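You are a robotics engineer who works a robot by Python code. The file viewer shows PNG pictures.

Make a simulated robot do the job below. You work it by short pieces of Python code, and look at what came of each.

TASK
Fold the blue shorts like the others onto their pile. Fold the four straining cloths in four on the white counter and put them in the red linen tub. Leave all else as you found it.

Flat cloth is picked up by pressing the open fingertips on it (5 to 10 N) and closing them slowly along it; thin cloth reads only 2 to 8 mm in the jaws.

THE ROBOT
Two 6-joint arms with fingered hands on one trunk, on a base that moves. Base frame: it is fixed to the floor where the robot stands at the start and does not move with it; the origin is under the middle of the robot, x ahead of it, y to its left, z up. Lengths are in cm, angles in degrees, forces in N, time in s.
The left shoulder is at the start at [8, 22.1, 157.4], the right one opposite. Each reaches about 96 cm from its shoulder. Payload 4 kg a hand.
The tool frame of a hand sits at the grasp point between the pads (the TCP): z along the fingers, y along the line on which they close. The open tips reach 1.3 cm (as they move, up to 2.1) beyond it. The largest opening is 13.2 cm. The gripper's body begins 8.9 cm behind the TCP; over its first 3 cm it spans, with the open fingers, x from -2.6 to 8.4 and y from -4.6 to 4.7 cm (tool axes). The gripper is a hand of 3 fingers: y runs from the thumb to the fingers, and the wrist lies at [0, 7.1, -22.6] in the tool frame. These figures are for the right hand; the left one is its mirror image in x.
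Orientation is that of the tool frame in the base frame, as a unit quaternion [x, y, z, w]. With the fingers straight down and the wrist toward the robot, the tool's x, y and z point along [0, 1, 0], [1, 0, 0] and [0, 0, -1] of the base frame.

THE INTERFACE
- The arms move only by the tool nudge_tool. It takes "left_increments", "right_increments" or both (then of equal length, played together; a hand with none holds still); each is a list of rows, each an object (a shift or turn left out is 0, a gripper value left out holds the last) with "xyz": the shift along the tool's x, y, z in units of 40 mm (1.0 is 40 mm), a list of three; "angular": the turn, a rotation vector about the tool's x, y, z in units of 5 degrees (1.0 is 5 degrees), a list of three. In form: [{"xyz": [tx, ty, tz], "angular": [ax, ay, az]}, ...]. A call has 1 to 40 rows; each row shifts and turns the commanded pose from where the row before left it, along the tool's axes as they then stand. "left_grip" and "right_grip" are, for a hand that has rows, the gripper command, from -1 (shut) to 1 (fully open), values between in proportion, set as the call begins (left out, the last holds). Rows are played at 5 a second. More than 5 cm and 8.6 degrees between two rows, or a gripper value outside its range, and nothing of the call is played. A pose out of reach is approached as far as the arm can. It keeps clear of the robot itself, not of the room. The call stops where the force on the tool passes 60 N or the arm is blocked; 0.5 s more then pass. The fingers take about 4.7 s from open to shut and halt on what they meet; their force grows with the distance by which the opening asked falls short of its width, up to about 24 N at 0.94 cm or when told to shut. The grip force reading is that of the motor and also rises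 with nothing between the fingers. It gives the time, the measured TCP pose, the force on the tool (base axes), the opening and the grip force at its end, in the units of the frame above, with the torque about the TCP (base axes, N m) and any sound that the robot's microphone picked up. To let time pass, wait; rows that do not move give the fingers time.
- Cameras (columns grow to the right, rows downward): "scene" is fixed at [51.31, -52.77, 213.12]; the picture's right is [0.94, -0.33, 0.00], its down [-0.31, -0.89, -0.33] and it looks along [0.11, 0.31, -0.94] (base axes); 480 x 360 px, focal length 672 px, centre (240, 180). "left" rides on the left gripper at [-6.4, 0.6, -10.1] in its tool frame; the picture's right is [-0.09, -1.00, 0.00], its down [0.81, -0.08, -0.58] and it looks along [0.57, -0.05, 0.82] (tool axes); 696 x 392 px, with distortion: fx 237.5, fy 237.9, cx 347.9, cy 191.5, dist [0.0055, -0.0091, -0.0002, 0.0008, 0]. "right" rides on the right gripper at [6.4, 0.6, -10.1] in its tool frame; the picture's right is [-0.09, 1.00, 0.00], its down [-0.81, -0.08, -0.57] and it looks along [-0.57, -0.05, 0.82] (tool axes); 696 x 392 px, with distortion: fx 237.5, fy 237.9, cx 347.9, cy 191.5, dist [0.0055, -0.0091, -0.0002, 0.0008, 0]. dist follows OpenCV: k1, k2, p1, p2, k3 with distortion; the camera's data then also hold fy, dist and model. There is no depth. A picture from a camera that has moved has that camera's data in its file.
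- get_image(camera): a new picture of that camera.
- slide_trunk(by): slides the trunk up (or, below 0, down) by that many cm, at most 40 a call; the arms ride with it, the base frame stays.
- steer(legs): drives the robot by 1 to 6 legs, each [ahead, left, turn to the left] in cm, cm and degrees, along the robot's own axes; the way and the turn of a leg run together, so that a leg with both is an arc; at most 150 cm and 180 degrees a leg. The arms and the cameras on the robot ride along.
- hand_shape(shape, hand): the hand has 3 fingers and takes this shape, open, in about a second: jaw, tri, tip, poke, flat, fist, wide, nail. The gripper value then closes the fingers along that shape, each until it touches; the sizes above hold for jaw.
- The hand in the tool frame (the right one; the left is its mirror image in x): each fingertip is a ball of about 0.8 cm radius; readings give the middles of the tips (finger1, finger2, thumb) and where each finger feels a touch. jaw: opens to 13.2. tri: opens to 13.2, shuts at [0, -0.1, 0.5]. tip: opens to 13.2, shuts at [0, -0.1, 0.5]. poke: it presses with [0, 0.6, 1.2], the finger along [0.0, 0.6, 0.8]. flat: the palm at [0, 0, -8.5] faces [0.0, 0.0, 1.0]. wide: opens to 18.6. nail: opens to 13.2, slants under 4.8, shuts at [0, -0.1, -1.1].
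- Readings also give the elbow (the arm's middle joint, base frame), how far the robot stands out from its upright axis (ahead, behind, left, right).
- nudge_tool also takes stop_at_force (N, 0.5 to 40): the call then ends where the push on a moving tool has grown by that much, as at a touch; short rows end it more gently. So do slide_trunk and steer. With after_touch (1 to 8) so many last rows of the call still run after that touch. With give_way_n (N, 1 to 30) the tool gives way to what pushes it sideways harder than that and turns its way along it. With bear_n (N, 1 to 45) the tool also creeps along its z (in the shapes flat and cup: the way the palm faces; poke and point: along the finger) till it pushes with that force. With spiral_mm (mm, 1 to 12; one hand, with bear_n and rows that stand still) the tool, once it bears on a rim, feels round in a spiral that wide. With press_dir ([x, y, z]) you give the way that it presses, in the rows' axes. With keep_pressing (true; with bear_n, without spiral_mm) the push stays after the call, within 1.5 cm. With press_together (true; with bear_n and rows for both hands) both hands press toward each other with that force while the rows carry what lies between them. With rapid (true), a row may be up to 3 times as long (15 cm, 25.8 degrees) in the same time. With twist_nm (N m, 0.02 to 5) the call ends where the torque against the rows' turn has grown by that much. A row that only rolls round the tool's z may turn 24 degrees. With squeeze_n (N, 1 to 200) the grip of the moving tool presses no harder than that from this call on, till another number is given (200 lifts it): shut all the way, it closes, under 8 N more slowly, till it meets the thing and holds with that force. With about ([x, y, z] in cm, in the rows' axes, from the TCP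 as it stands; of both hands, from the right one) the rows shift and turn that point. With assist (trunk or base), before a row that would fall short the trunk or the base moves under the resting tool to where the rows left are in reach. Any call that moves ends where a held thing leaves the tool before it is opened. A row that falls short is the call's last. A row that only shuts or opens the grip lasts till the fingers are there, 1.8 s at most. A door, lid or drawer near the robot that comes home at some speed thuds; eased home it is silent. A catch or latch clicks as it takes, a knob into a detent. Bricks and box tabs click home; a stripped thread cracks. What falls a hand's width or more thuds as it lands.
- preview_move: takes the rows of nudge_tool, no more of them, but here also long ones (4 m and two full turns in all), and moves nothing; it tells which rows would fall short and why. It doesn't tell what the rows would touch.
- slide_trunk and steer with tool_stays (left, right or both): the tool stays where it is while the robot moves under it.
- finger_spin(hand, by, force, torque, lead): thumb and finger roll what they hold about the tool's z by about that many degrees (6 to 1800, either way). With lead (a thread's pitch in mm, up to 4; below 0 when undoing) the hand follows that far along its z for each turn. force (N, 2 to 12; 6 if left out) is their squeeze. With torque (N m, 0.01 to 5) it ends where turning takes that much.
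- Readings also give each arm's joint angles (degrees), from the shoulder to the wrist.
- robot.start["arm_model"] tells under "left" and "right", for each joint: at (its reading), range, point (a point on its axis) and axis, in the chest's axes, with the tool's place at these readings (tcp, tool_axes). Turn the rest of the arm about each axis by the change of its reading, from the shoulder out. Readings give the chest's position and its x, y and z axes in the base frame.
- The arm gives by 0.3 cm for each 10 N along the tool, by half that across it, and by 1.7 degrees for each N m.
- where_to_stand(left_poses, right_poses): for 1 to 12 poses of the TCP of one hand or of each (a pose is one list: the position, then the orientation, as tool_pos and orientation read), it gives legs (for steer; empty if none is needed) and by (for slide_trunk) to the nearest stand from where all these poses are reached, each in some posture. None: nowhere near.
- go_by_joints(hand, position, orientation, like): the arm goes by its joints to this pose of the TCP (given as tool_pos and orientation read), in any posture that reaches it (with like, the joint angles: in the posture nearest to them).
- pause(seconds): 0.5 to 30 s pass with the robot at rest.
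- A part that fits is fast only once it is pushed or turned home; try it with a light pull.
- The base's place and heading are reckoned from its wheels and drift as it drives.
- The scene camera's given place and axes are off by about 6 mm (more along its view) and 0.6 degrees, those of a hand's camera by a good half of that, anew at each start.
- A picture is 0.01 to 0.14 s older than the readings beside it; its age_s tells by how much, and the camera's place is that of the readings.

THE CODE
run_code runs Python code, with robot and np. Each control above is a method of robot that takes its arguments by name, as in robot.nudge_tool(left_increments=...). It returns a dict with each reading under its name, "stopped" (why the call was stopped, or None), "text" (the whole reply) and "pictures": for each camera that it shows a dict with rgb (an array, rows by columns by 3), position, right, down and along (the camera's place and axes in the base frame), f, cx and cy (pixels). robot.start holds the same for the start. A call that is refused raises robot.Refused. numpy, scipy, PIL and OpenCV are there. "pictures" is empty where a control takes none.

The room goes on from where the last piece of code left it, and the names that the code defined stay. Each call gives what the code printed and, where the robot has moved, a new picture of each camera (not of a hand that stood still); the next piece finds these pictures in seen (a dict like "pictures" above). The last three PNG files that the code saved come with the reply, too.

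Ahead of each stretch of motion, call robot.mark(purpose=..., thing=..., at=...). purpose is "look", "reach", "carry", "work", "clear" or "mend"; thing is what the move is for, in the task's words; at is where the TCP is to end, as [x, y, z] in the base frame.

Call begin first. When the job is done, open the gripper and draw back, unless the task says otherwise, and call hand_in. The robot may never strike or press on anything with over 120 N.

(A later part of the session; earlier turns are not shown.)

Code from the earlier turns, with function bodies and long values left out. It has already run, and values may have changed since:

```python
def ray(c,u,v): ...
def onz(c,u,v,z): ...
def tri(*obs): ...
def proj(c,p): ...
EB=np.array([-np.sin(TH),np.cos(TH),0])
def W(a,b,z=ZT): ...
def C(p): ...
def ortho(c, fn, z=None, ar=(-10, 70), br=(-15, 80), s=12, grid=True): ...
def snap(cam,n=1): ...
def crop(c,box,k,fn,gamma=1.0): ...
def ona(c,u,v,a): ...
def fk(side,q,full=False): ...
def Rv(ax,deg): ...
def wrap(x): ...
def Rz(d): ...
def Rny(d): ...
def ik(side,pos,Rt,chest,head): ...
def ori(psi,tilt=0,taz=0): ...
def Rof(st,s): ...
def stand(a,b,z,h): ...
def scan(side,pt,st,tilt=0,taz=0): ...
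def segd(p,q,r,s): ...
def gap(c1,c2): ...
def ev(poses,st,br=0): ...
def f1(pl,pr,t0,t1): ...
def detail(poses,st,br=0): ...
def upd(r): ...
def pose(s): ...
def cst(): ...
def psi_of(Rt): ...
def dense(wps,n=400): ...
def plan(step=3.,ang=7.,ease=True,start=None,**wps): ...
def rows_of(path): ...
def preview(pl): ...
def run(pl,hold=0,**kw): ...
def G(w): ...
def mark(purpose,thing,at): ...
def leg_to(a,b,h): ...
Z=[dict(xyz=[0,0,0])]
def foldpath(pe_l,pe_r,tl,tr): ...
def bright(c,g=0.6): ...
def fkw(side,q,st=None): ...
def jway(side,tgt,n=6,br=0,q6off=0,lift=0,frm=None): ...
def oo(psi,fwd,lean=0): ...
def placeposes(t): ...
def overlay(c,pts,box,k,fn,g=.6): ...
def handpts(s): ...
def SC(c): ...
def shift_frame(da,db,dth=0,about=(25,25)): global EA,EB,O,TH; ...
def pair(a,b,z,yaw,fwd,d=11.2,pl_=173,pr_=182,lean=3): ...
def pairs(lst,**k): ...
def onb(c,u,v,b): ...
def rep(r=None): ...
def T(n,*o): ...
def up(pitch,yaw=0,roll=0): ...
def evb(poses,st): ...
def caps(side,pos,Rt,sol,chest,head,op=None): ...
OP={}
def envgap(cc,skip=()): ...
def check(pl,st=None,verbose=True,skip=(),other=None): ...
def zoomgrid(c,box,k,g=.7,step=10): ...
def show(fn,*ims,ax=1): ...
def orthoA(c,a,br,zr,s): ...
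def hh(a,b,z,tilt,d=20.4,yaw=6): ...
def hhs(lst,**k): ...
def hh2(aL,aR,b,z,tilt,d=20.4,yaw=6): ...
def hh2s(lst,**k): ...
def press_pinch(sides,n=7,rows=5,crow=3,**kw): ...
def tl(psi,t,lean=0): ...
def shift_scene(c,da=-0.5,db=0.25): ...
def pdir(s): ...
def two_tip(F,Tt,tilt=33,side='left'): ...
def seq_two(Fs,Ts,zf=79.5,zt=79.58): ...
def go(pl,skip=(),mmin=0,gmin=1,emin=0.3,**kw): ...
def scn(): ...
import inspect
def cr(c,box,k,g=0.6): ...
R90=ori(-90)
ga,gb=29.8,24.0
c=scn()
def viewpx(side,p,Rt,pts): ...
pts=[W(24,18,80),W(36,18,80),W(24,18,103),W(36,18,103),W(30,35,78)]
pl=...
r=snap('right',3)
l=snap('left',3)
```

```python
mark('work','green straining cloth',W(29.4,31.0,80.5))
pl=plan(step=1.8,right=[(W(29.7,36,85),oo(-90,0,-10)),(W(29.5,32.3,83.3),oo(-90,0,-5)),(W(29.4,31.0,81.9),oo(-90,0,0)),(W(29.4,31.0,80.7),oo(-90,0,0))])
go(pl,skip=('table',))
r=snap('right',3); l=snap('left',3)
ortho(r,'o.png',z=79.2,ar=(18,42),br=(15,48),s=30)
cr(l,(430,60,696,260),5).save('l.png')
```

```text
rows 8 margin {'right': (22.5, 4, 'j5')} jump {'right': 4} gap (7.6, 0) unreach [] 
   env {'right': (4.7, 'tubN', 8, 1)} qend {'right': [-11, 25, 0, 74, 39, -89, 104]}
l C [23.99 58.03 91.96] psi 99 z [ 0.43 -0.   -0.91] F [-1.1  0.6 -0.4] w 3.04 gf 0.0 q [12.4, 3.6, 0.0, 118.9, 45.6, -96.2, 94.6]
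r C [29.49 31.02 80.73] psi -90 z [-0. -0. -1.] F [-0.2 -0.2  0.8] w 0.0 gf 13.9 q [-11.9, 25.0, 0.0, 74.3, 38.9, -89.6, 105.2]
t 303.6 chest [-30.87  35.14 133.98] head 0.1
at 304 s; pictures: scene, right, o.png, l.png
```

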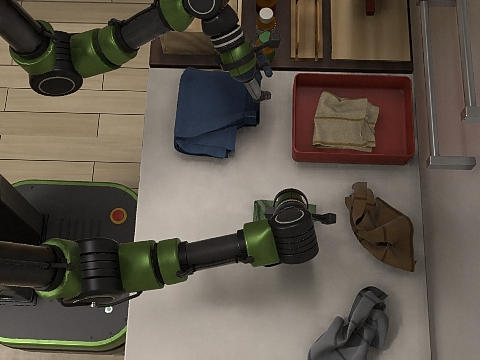

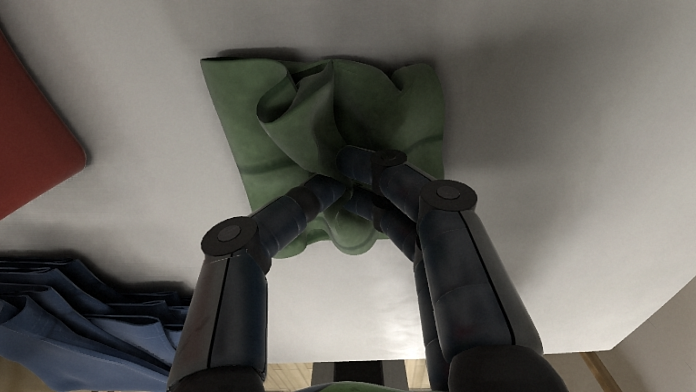

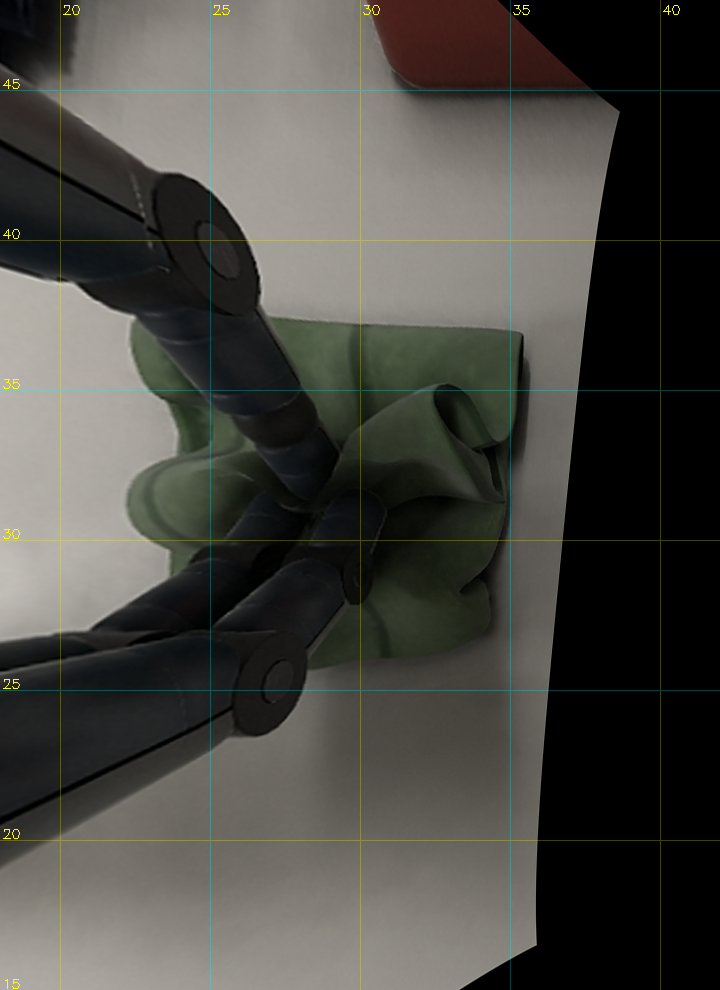

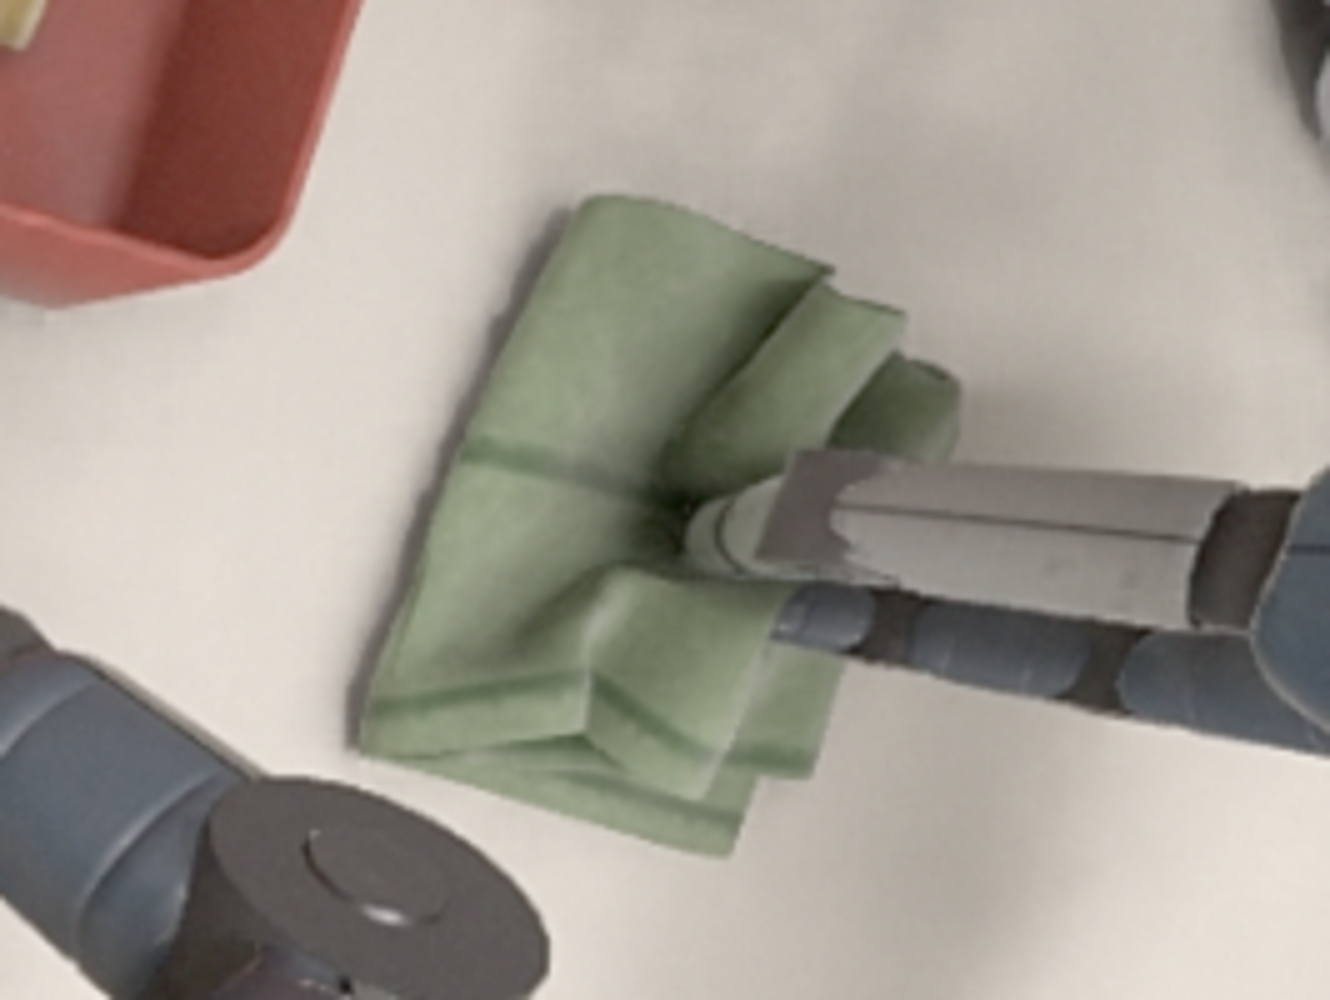

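```python
mark('work','green straining cloth',W(29.4,28.7,79.9))
r0=upd(robot.nudge_tool(right_increments=Z*3,bear_n=4));rep(r0)
r0=upd(robot.nudge_tool(right_increments=[dict(xyz=[0,0.0,0])]+[dict(xyz=[0,2.3/4/8,0])]*8,bear_n=4,right_grip=G(4.4)));rep(r0)
OP['right']=4.4
r=snap('right',3); l=snap('left',3)
cr(r,(180,30,520,280),4).save('r.png')
cr(l,(470,80,670,250),6).save('l.png')
```

```text
l C [24.   58.02 91.96] psi 99 z [ 0.43 -0.   -0.91] F [-1.   0.5  0. ] w 3.04 gf 0.1 q [12.4, 3.6, 0.0, 118.9, 45.6, -96.2, 94.6]
r C [29.49 31.03 80.56] psi -90 z [-0. -0. -1.] F [ 0.2 -0.7  1. ] w 0.0 gf 14.4 q [-12.0, 25.0, 0.0, 74.1, 38.9, -89.4, 105.1]
t 304.4 chest [-30.88  35.12 133.98] head 0.1
l C [23.97 58.04 91.96] psi 99 z [ 0.43 -0.   -0.91] F [-0.9  0.5  0. ] w 3.04 gf 0.0 q [12.4, 3.6, 0.0, 118.8, 45.6, -96.2, 94.6]
r C [29.5  28.81 79.58] psi -90 z [-0.  0. -1.] F [-0.1  0.8  4.3] w 4.49 gf 0.1 q [-9.5, 24.3, 0.0, 73.5, 39.6, -89.8, 102.2]
t 307.7 chest [-30.93  35.16 133.99] head 0.1
at 308 s; pictures: scene, right, r.png, l.png
```

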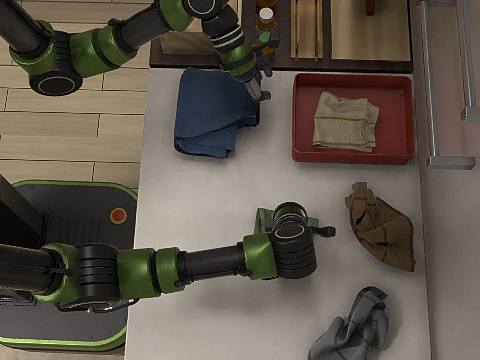

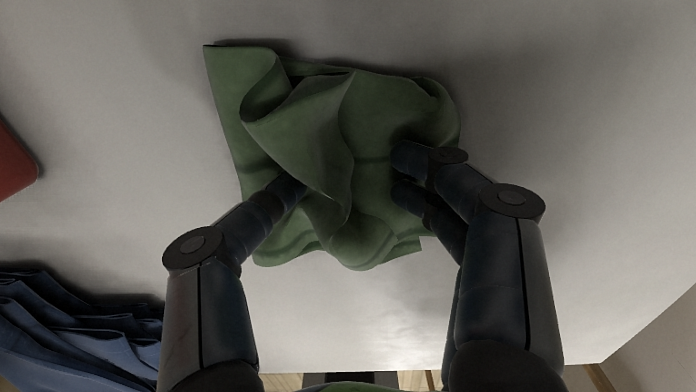

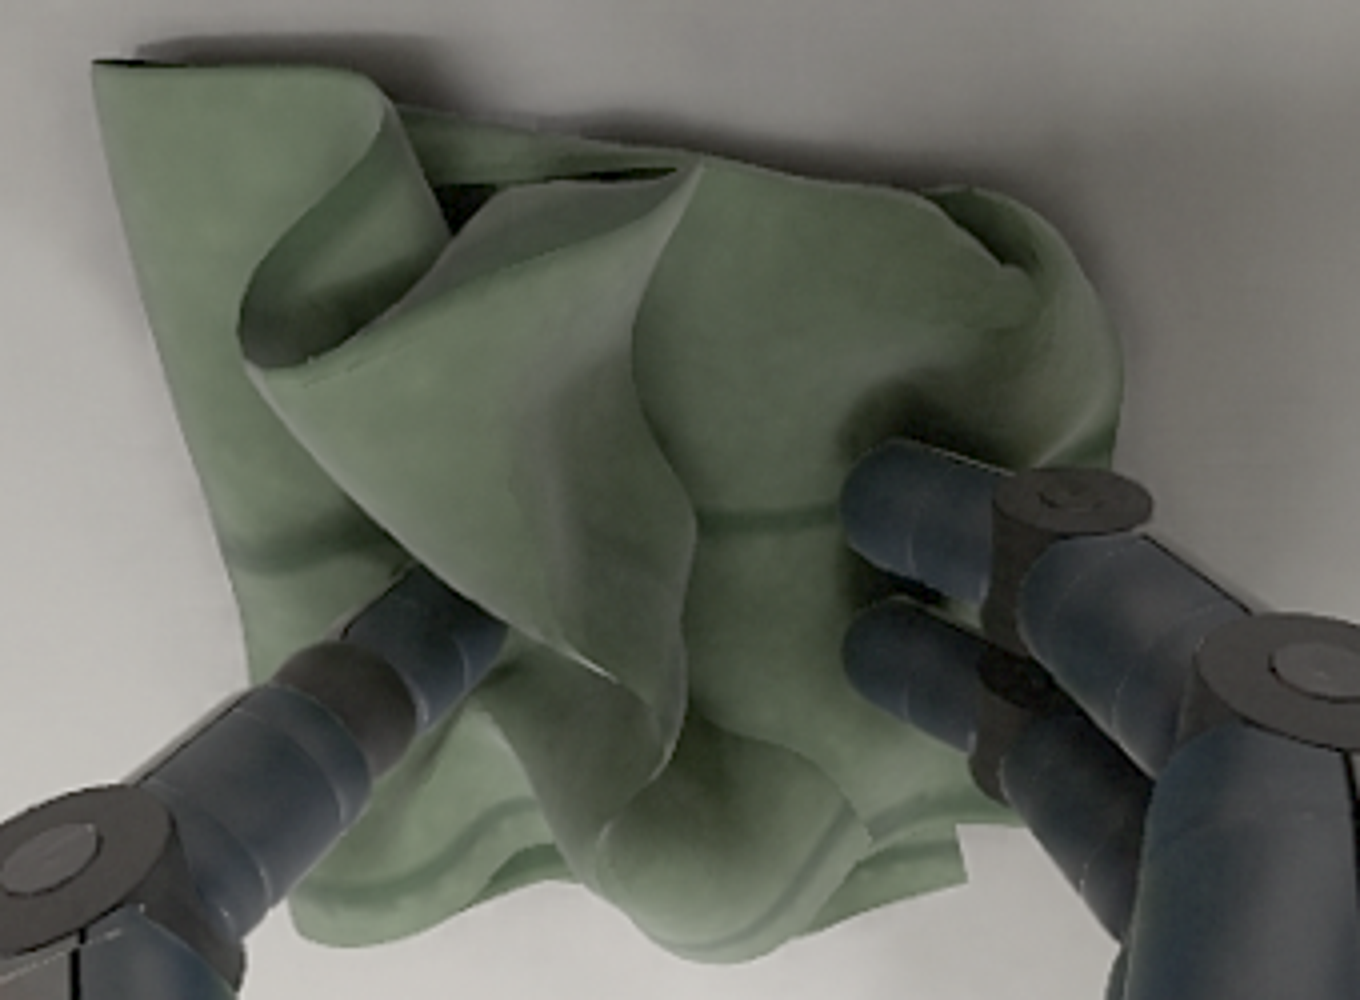

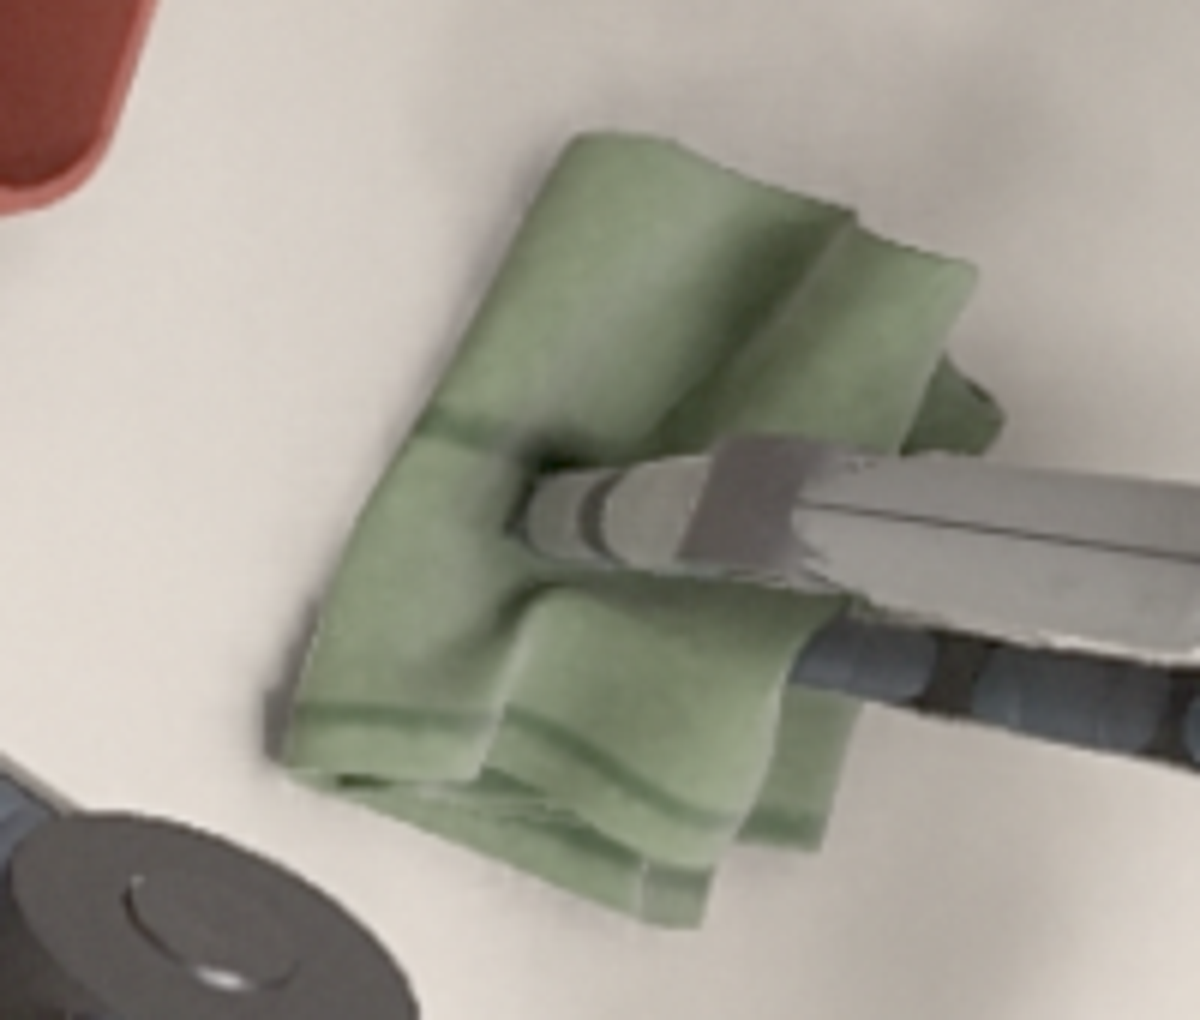

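```python
for uv in [(353.7,160),(355,71),(397,240),(350,207),(338.7,112)]:
    print(uv,[np.round(C(onz(r,*uv,z)),1) for z in (79,80,81)])
mark('mend','green straining cloth',W(29.6,33.3,80.7))
pl=plan(step=1.6,right=[(W(29.5,29.0,81.6),R90),(W(29.6,31.3,82.2),R90),(W(29.6,33.1,81.7),R90),(W(29.6,33.3,80.7),R90)])
go(pl,skip=('table',))
r=snap('right',3); l=snap('left',3)
cr(r,(220,30,560,280),4).save('r.png')
cr(l,(470,80,670,250),6).save('l.png')
```

```text
(353.7, 160) [array([30.5, 28.5, 79. ]), array([31. , 28.5, 80. ]), array([31.5, 28.4, 81. ])]
(355, 71) [array([34.4, 28.1, 79. ]), array([34.6, 28.1, 80. ]), array([34.7, 28.1, 81. ])]
(397, 240) [array([24.5, 26.2, 79. ]), array([25.6, 26.4, 80. ]), array([26.7, 26.6, 81. ])]
(350, 207) [array([27.5, 28.9, 79. ]), array([28.3, 28.9, 80. ]), array([29.1, 28.8, 81. ])]
(338.7, 112) [array([32.9, 29. , 79. ]), array([33.2, 28.9, 80. ]), array([33.5, 28.8, 81. ])]
rows 6 margin {'right': (23.1, 2, 'j5')} jump {'right': 2} gap (15.4, 5) unreach [] 
   env {'right': (3.7, 'grey', 4, 1)} qend {'right': [-14, 26, 0, 71, 39, -87, 106]}
l C [23.99 58.03 91.96] psi 99 z [ 0.43 -0.   -0.91] F [-1.   0.4 -0.1] w 3.04 gf 0.1 q [12.4, 3.6, 0.0, 118.9, 45.6, -96.2, 94.6]
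r C [29.57 33.14 80.5 ] psi -90 z [ 0.   -0.01 -1.  ] F [-0.2 -0.2  0.5] w 4.37 gf 0.1 q [-14.3, 25.7, 0.0, 72.9, 38.2, -87.4, 106.2]
t 310.4 chest [-30.87  35.14 133.98] head 0.1
at 310 s; pictures: scene, right, r.png, l.png
```

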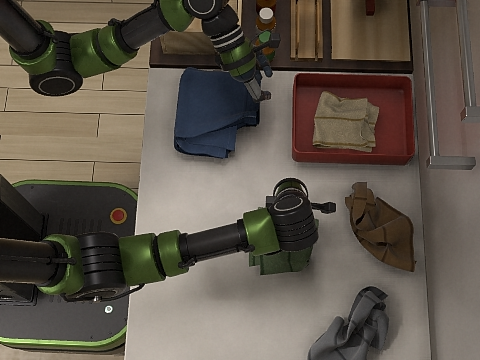

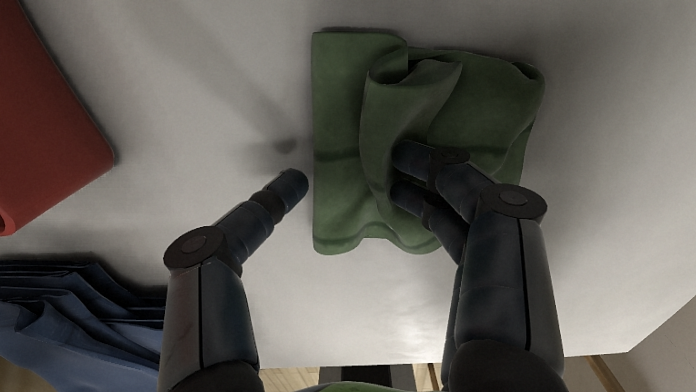

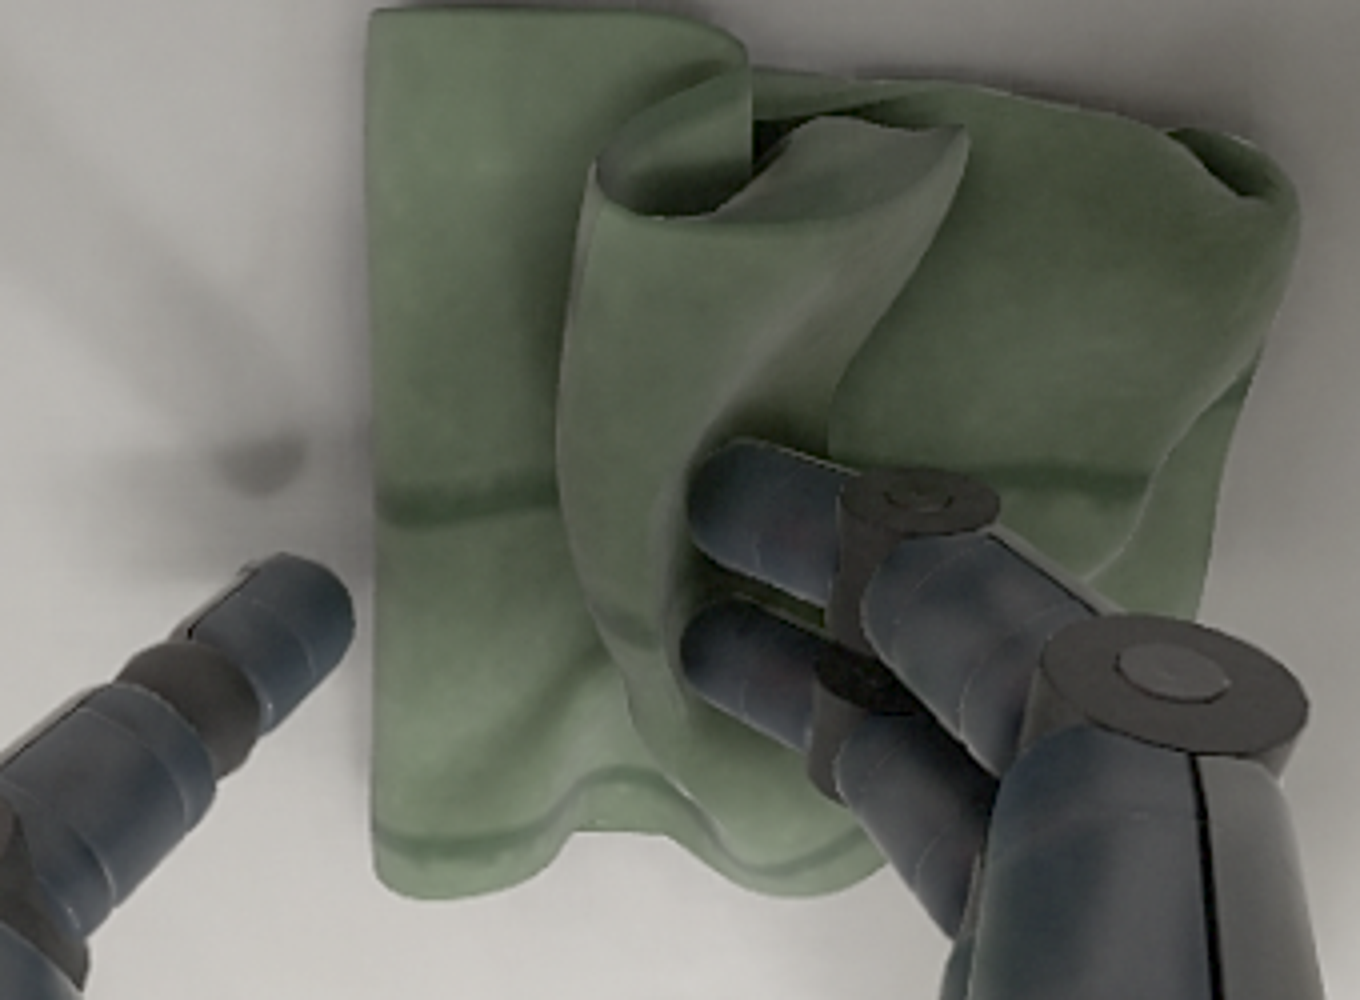

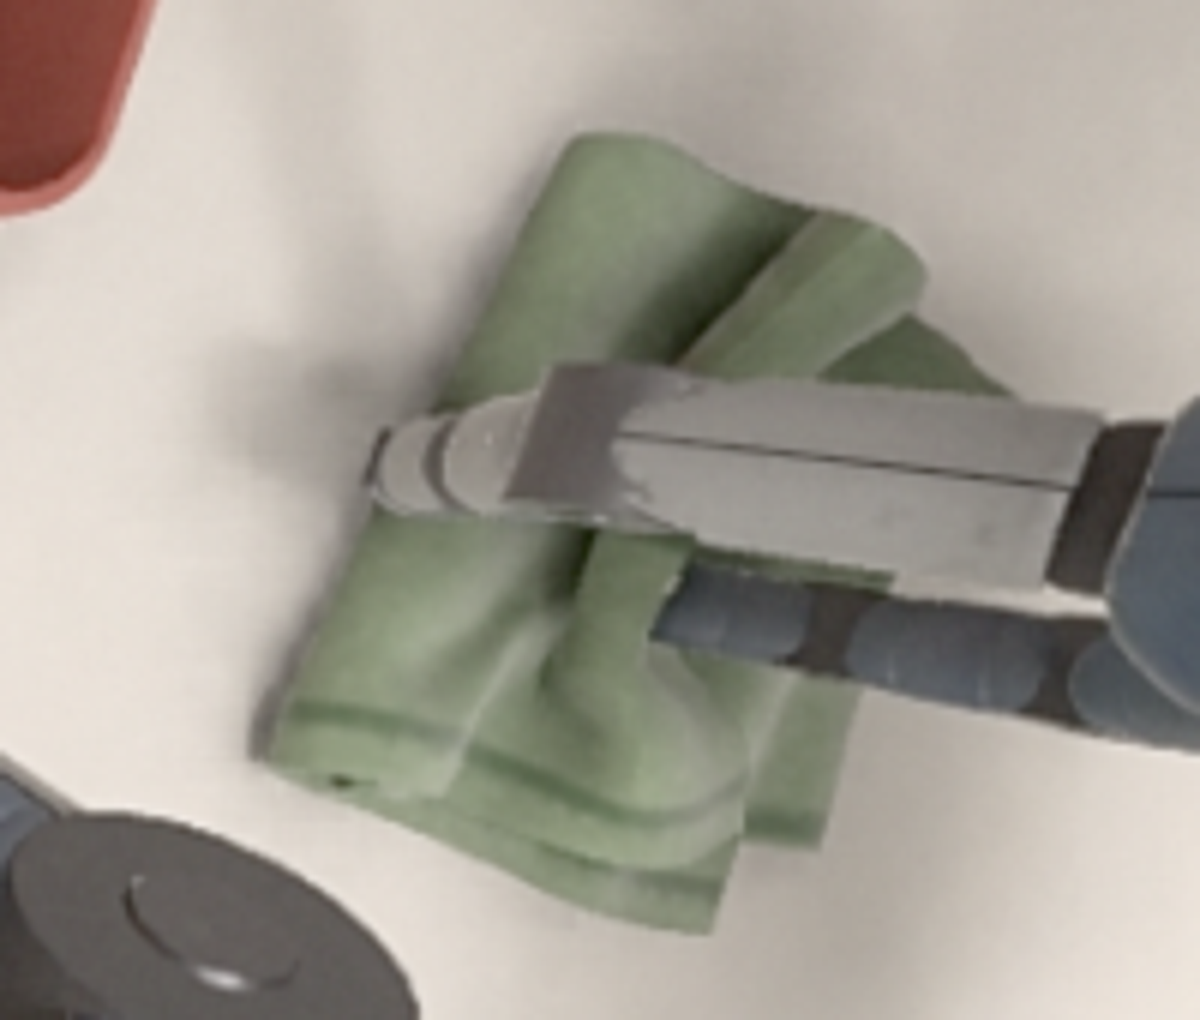

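```python
Rl=oo(-90,0,-4)
mark('mend','green straining cloth',W(29.6,29.7,79.9))
pl=plan(step=0.6,right=[(W(29.6,32.9,81.3),R90),(W(29.6,32.2,81.4),oo(-90,0,-2)),(W(29.6,32.05,80.3),Rl)])
go(pl,skip=('table',),right_grip=G(2.3))
r0=upd(robot.nudge_tool(right_increments=Z*3,bear_n=7));rep(r0)
r=snap('right',3)
cr(r,(220,30,560,280),4).save('r.png')
```

```text
rows 6 margin {'right': (26.0, 4, 'j5')} jump {'right': 2} gap (15.5, 1) unreach [] 
   env {'right': (6.6, 'grey', 4, 4)} qend {'right': [-14, 26, 0, 71, 35, -88, 106]}
l C [23.98 58.03 91.96] psi 99 z [ 0.43 -0.   -0.91] F [-1.1  0.7 -0.1] w 3.04 gf 0.1 q [12.4, 3.6, 0.0, 118.9, 45.6, -96.2, 94.6]
r C [29.59 32.09 80.28] psi -90 z [-0.   -0.07 -1.  ] F [-0.  -0.8  1. ] w 2.3 gf 0.1 q [-14.6, 26.3, 0.0, 72.3, 34.9, -88.7, 106.5]
t 312.2 chest [-30.88  35.13 133.99] head 0.1
l C [24.   58.02 91.95] psi 99 z [ 0.43 -0.   -0.91] F [-0.8  0.5 -0.3] w 3.04 gf 0.1 q [12.4, 3.6, 0.0, 118.9, 45.6, -96.2, 94.6]
r C [29.61 32.   79.73] psi -90 z [-0.   -0.07 -1.  ] F [ 0.5 -1.   2.1] w 2.3 gf 0.1 q [-14.5, 26.3, 0.0, 71.5, 35.0, -88.0, 105.9]
t 313.4 chest [-30.88  35.13 133.98] head 0.1
at 313 s; pictures: scene, right, r.png
```

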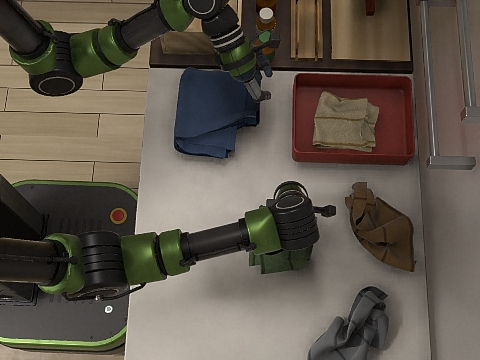

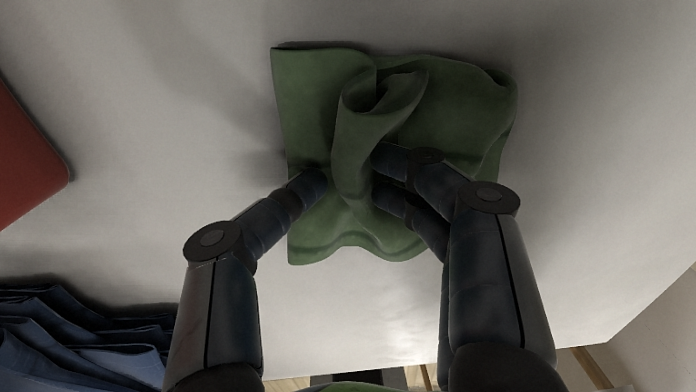

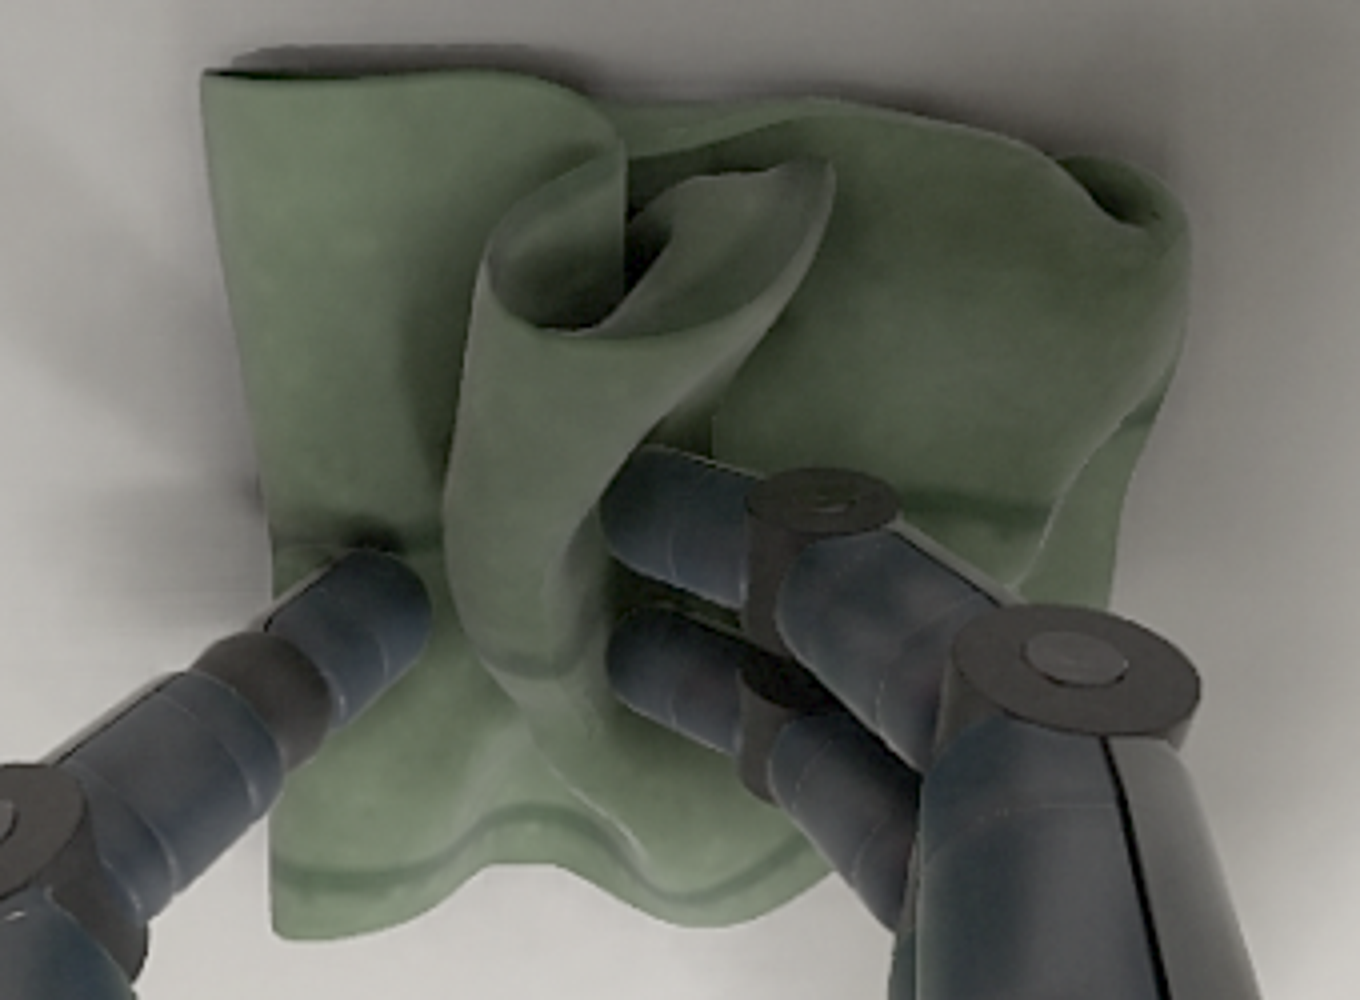

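```python
r0=upd(robot.nudge_tool(right_increments=Z*2,bear_n=7));rep(r0)
d=pose('right')[1].T@(-EB)*2.3/4/8
r0=upd(robot.nudge_tool(right_increments=[dict(xyz=[float(x) for x in d])]*8,bear_n=7,right_grip=G(7.0)));rep(r0)
OP['right']=7
r=snap('right',3); l=snap('left',3)
cr(r,(200,30,540,280),4).save('r.png')
cr(l,(470,80,670,250),6).save('l.png')
```

```text
l C [23.97 58.03 91.98] psi 99 z [ 0.43 -0.   -0.91] F [-0.9  0.4  0. ] w 3.04 gf 0.0 q [12.4, 3.6, 0.0, 118.9, 45.6, -96.2, 94.6]
r C [29.62 32.   79.69] psi -90 z [-0.   -0.07 -1.  ] F [ 0.1 -0.5  4.8] w 2.3 gf 0.0 q [-14.4, 26.3, 0.0, 71.3, 35.0, -87.9, 105.8]
t 313.9 chest [-30.91  35.13 133.99] head 0.1
l C [23.96 58.04 91.98] psi 99 z [ 0.43 -0.   -0.91] F [-1.   0.7 -0.2] w 3.04 gf 0.0 q [12.4, 3.6, 0.0, 118.8, 45.6, -96.2, 94.6]
r C [29.68 29.78 79.62] psi -90 z [ 0.   -0.06 -1.  ] F [-0.4  1.3  7.9] w 4.25 gf 1.0 q [-11.9, 25.4, 0.0, 72.5, 35.8, -89.4, 103.9]
t 316.3 chest [-30.97  35.15 133.99] head 0.1
at 316 s; pictures: scene, right, r.png, l.png
```

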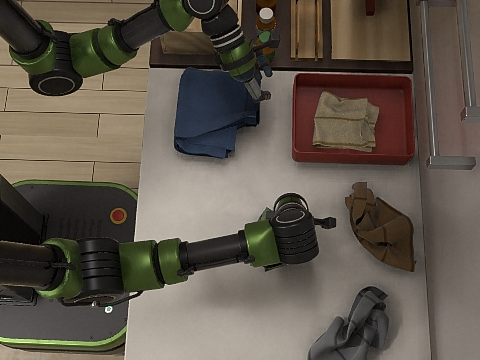

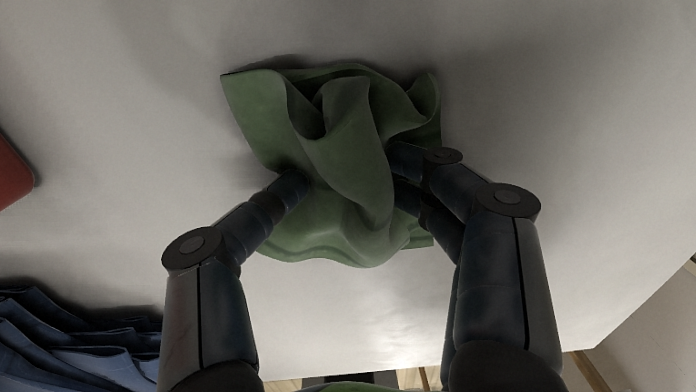

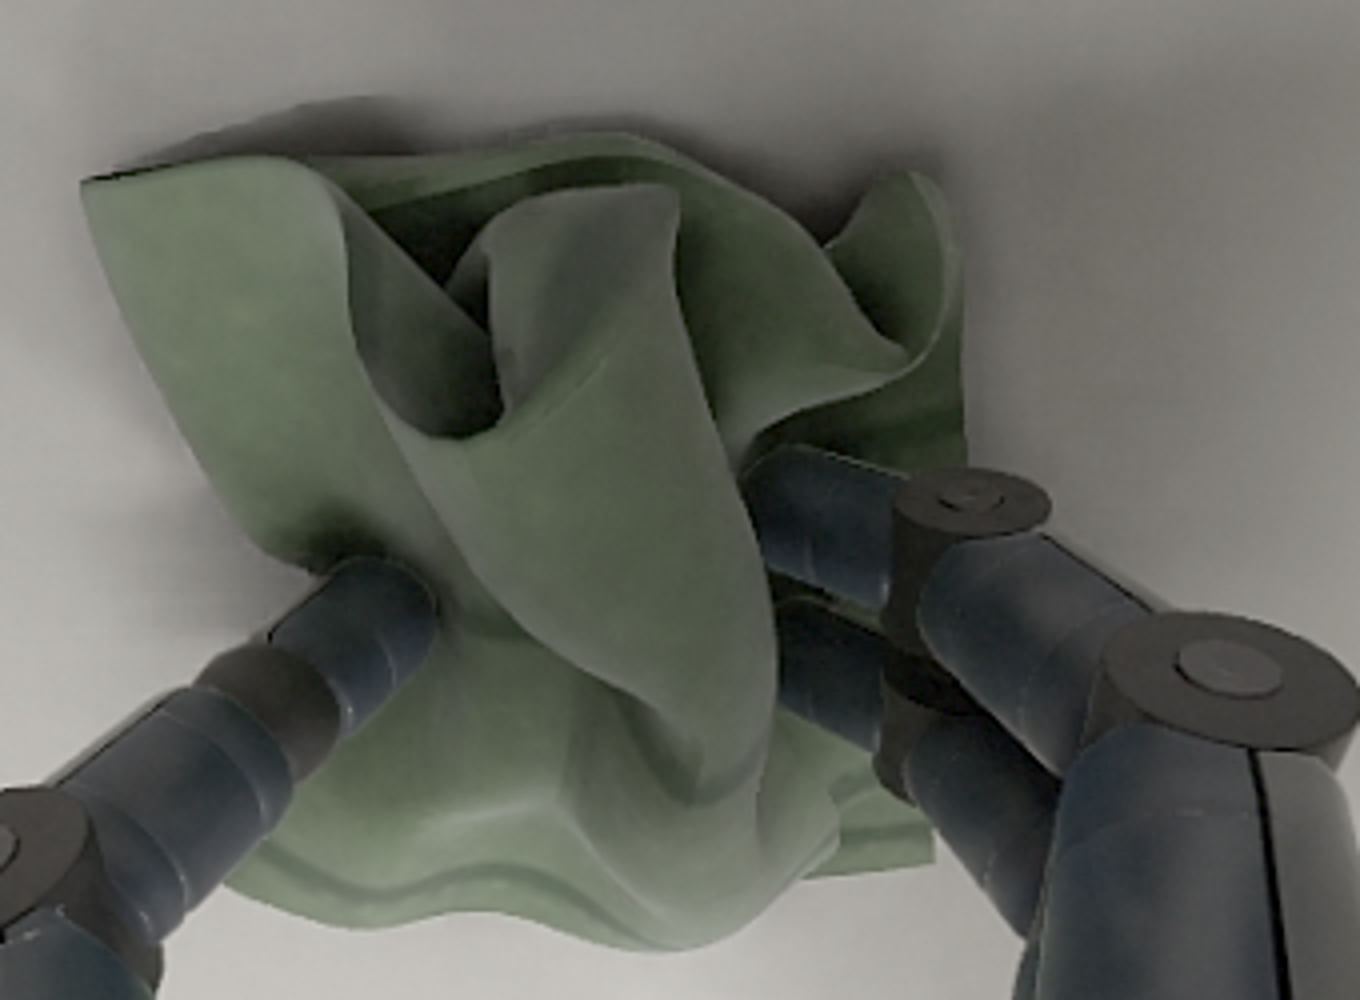

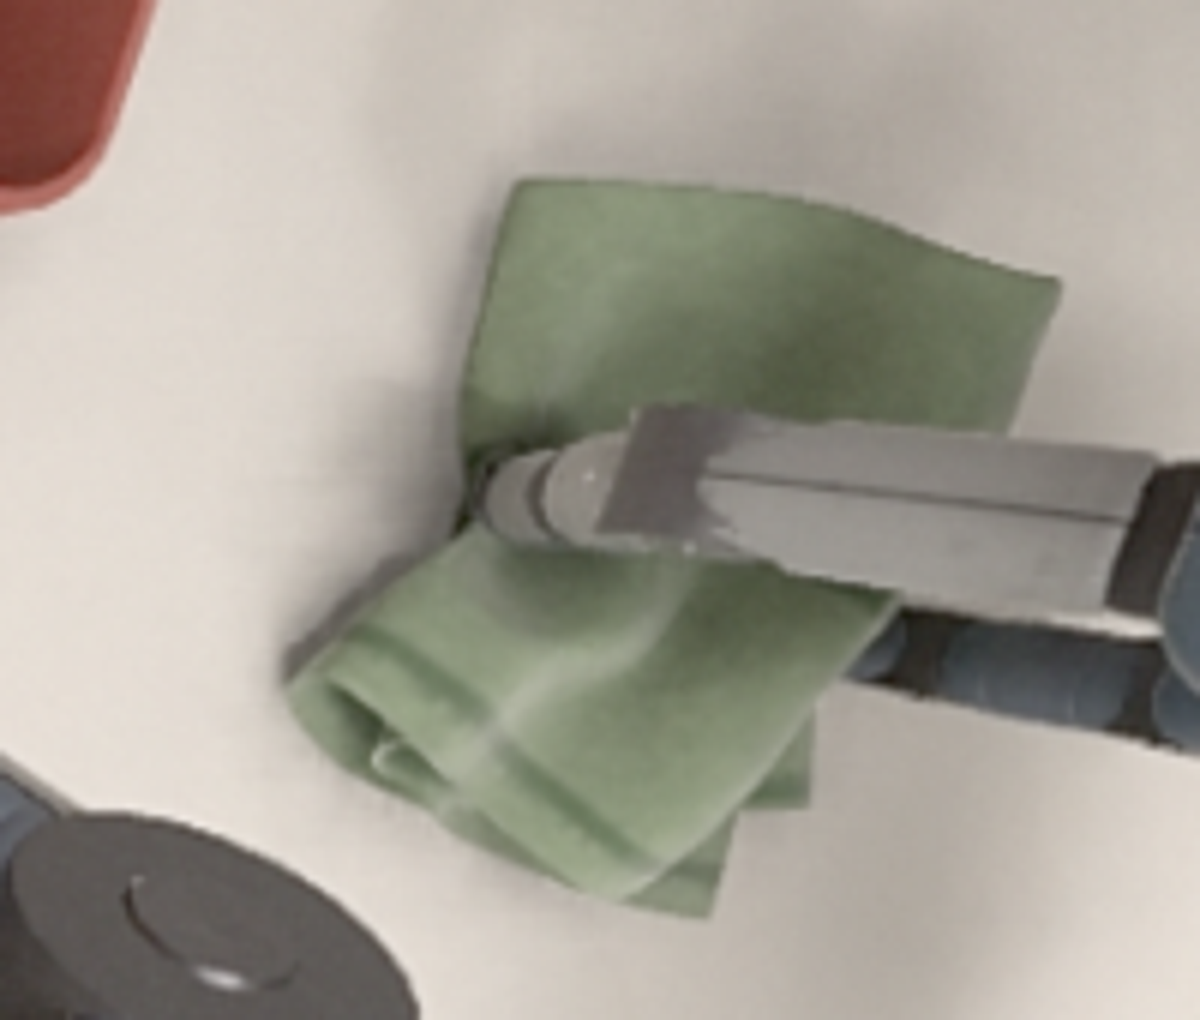

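```python
mark('clear','green straining cloth',W(29.7,30,87))
pl=plan(step=2.0,right=[(W(29.7,29.8,83),Rl),(W(29.2,30,87),R90)])
go(pl,skip=('table',),right_grip=G(4.5))
OP['right']=4.5
r=snap('right',3); l=snap('left',3)
cr(r,(230,110,470,300),5).save('r.png')
cr(l,(470,80,670,250),6).save('l.png')
ortho(r,'o.png',z=79.2,ar=(18,42),br=(18,42),s=36)
```

```text
rows 6 margin {'right': (17.3, 6, 'j5')} jump {'right': 2} gap (16.7, 6) unreach [] 
   env {'right': (4.0, 'grey', 4, 1)} qend {'right': [-10, 26, 0, 83, 40, -98, 110]}
l C [24.   58.02 91.96] psi 99 z [ 0.43 -0.   -0.91] F [-1.   0.8 -0.3] w 3.04 gf 0.1 q [12.4, 3.6, 0.0, 118.9, 45.6, -96.2, 94.7]
r C [29.16 29.92 86.64] psi -90 z [ 0.   -0.01 -1.  ] F [-0.2 -0.5 -0.7] w 4.49 gf 0.2 q [-11.2, 25.5, 0.0, 83.7, 38.8, -98.1, 110.3]
t 318.1 chest [-30.87  35.13 133.98] head 0.1
at 318 s; pictures: scene, right, r.png, l.png, o.png
```

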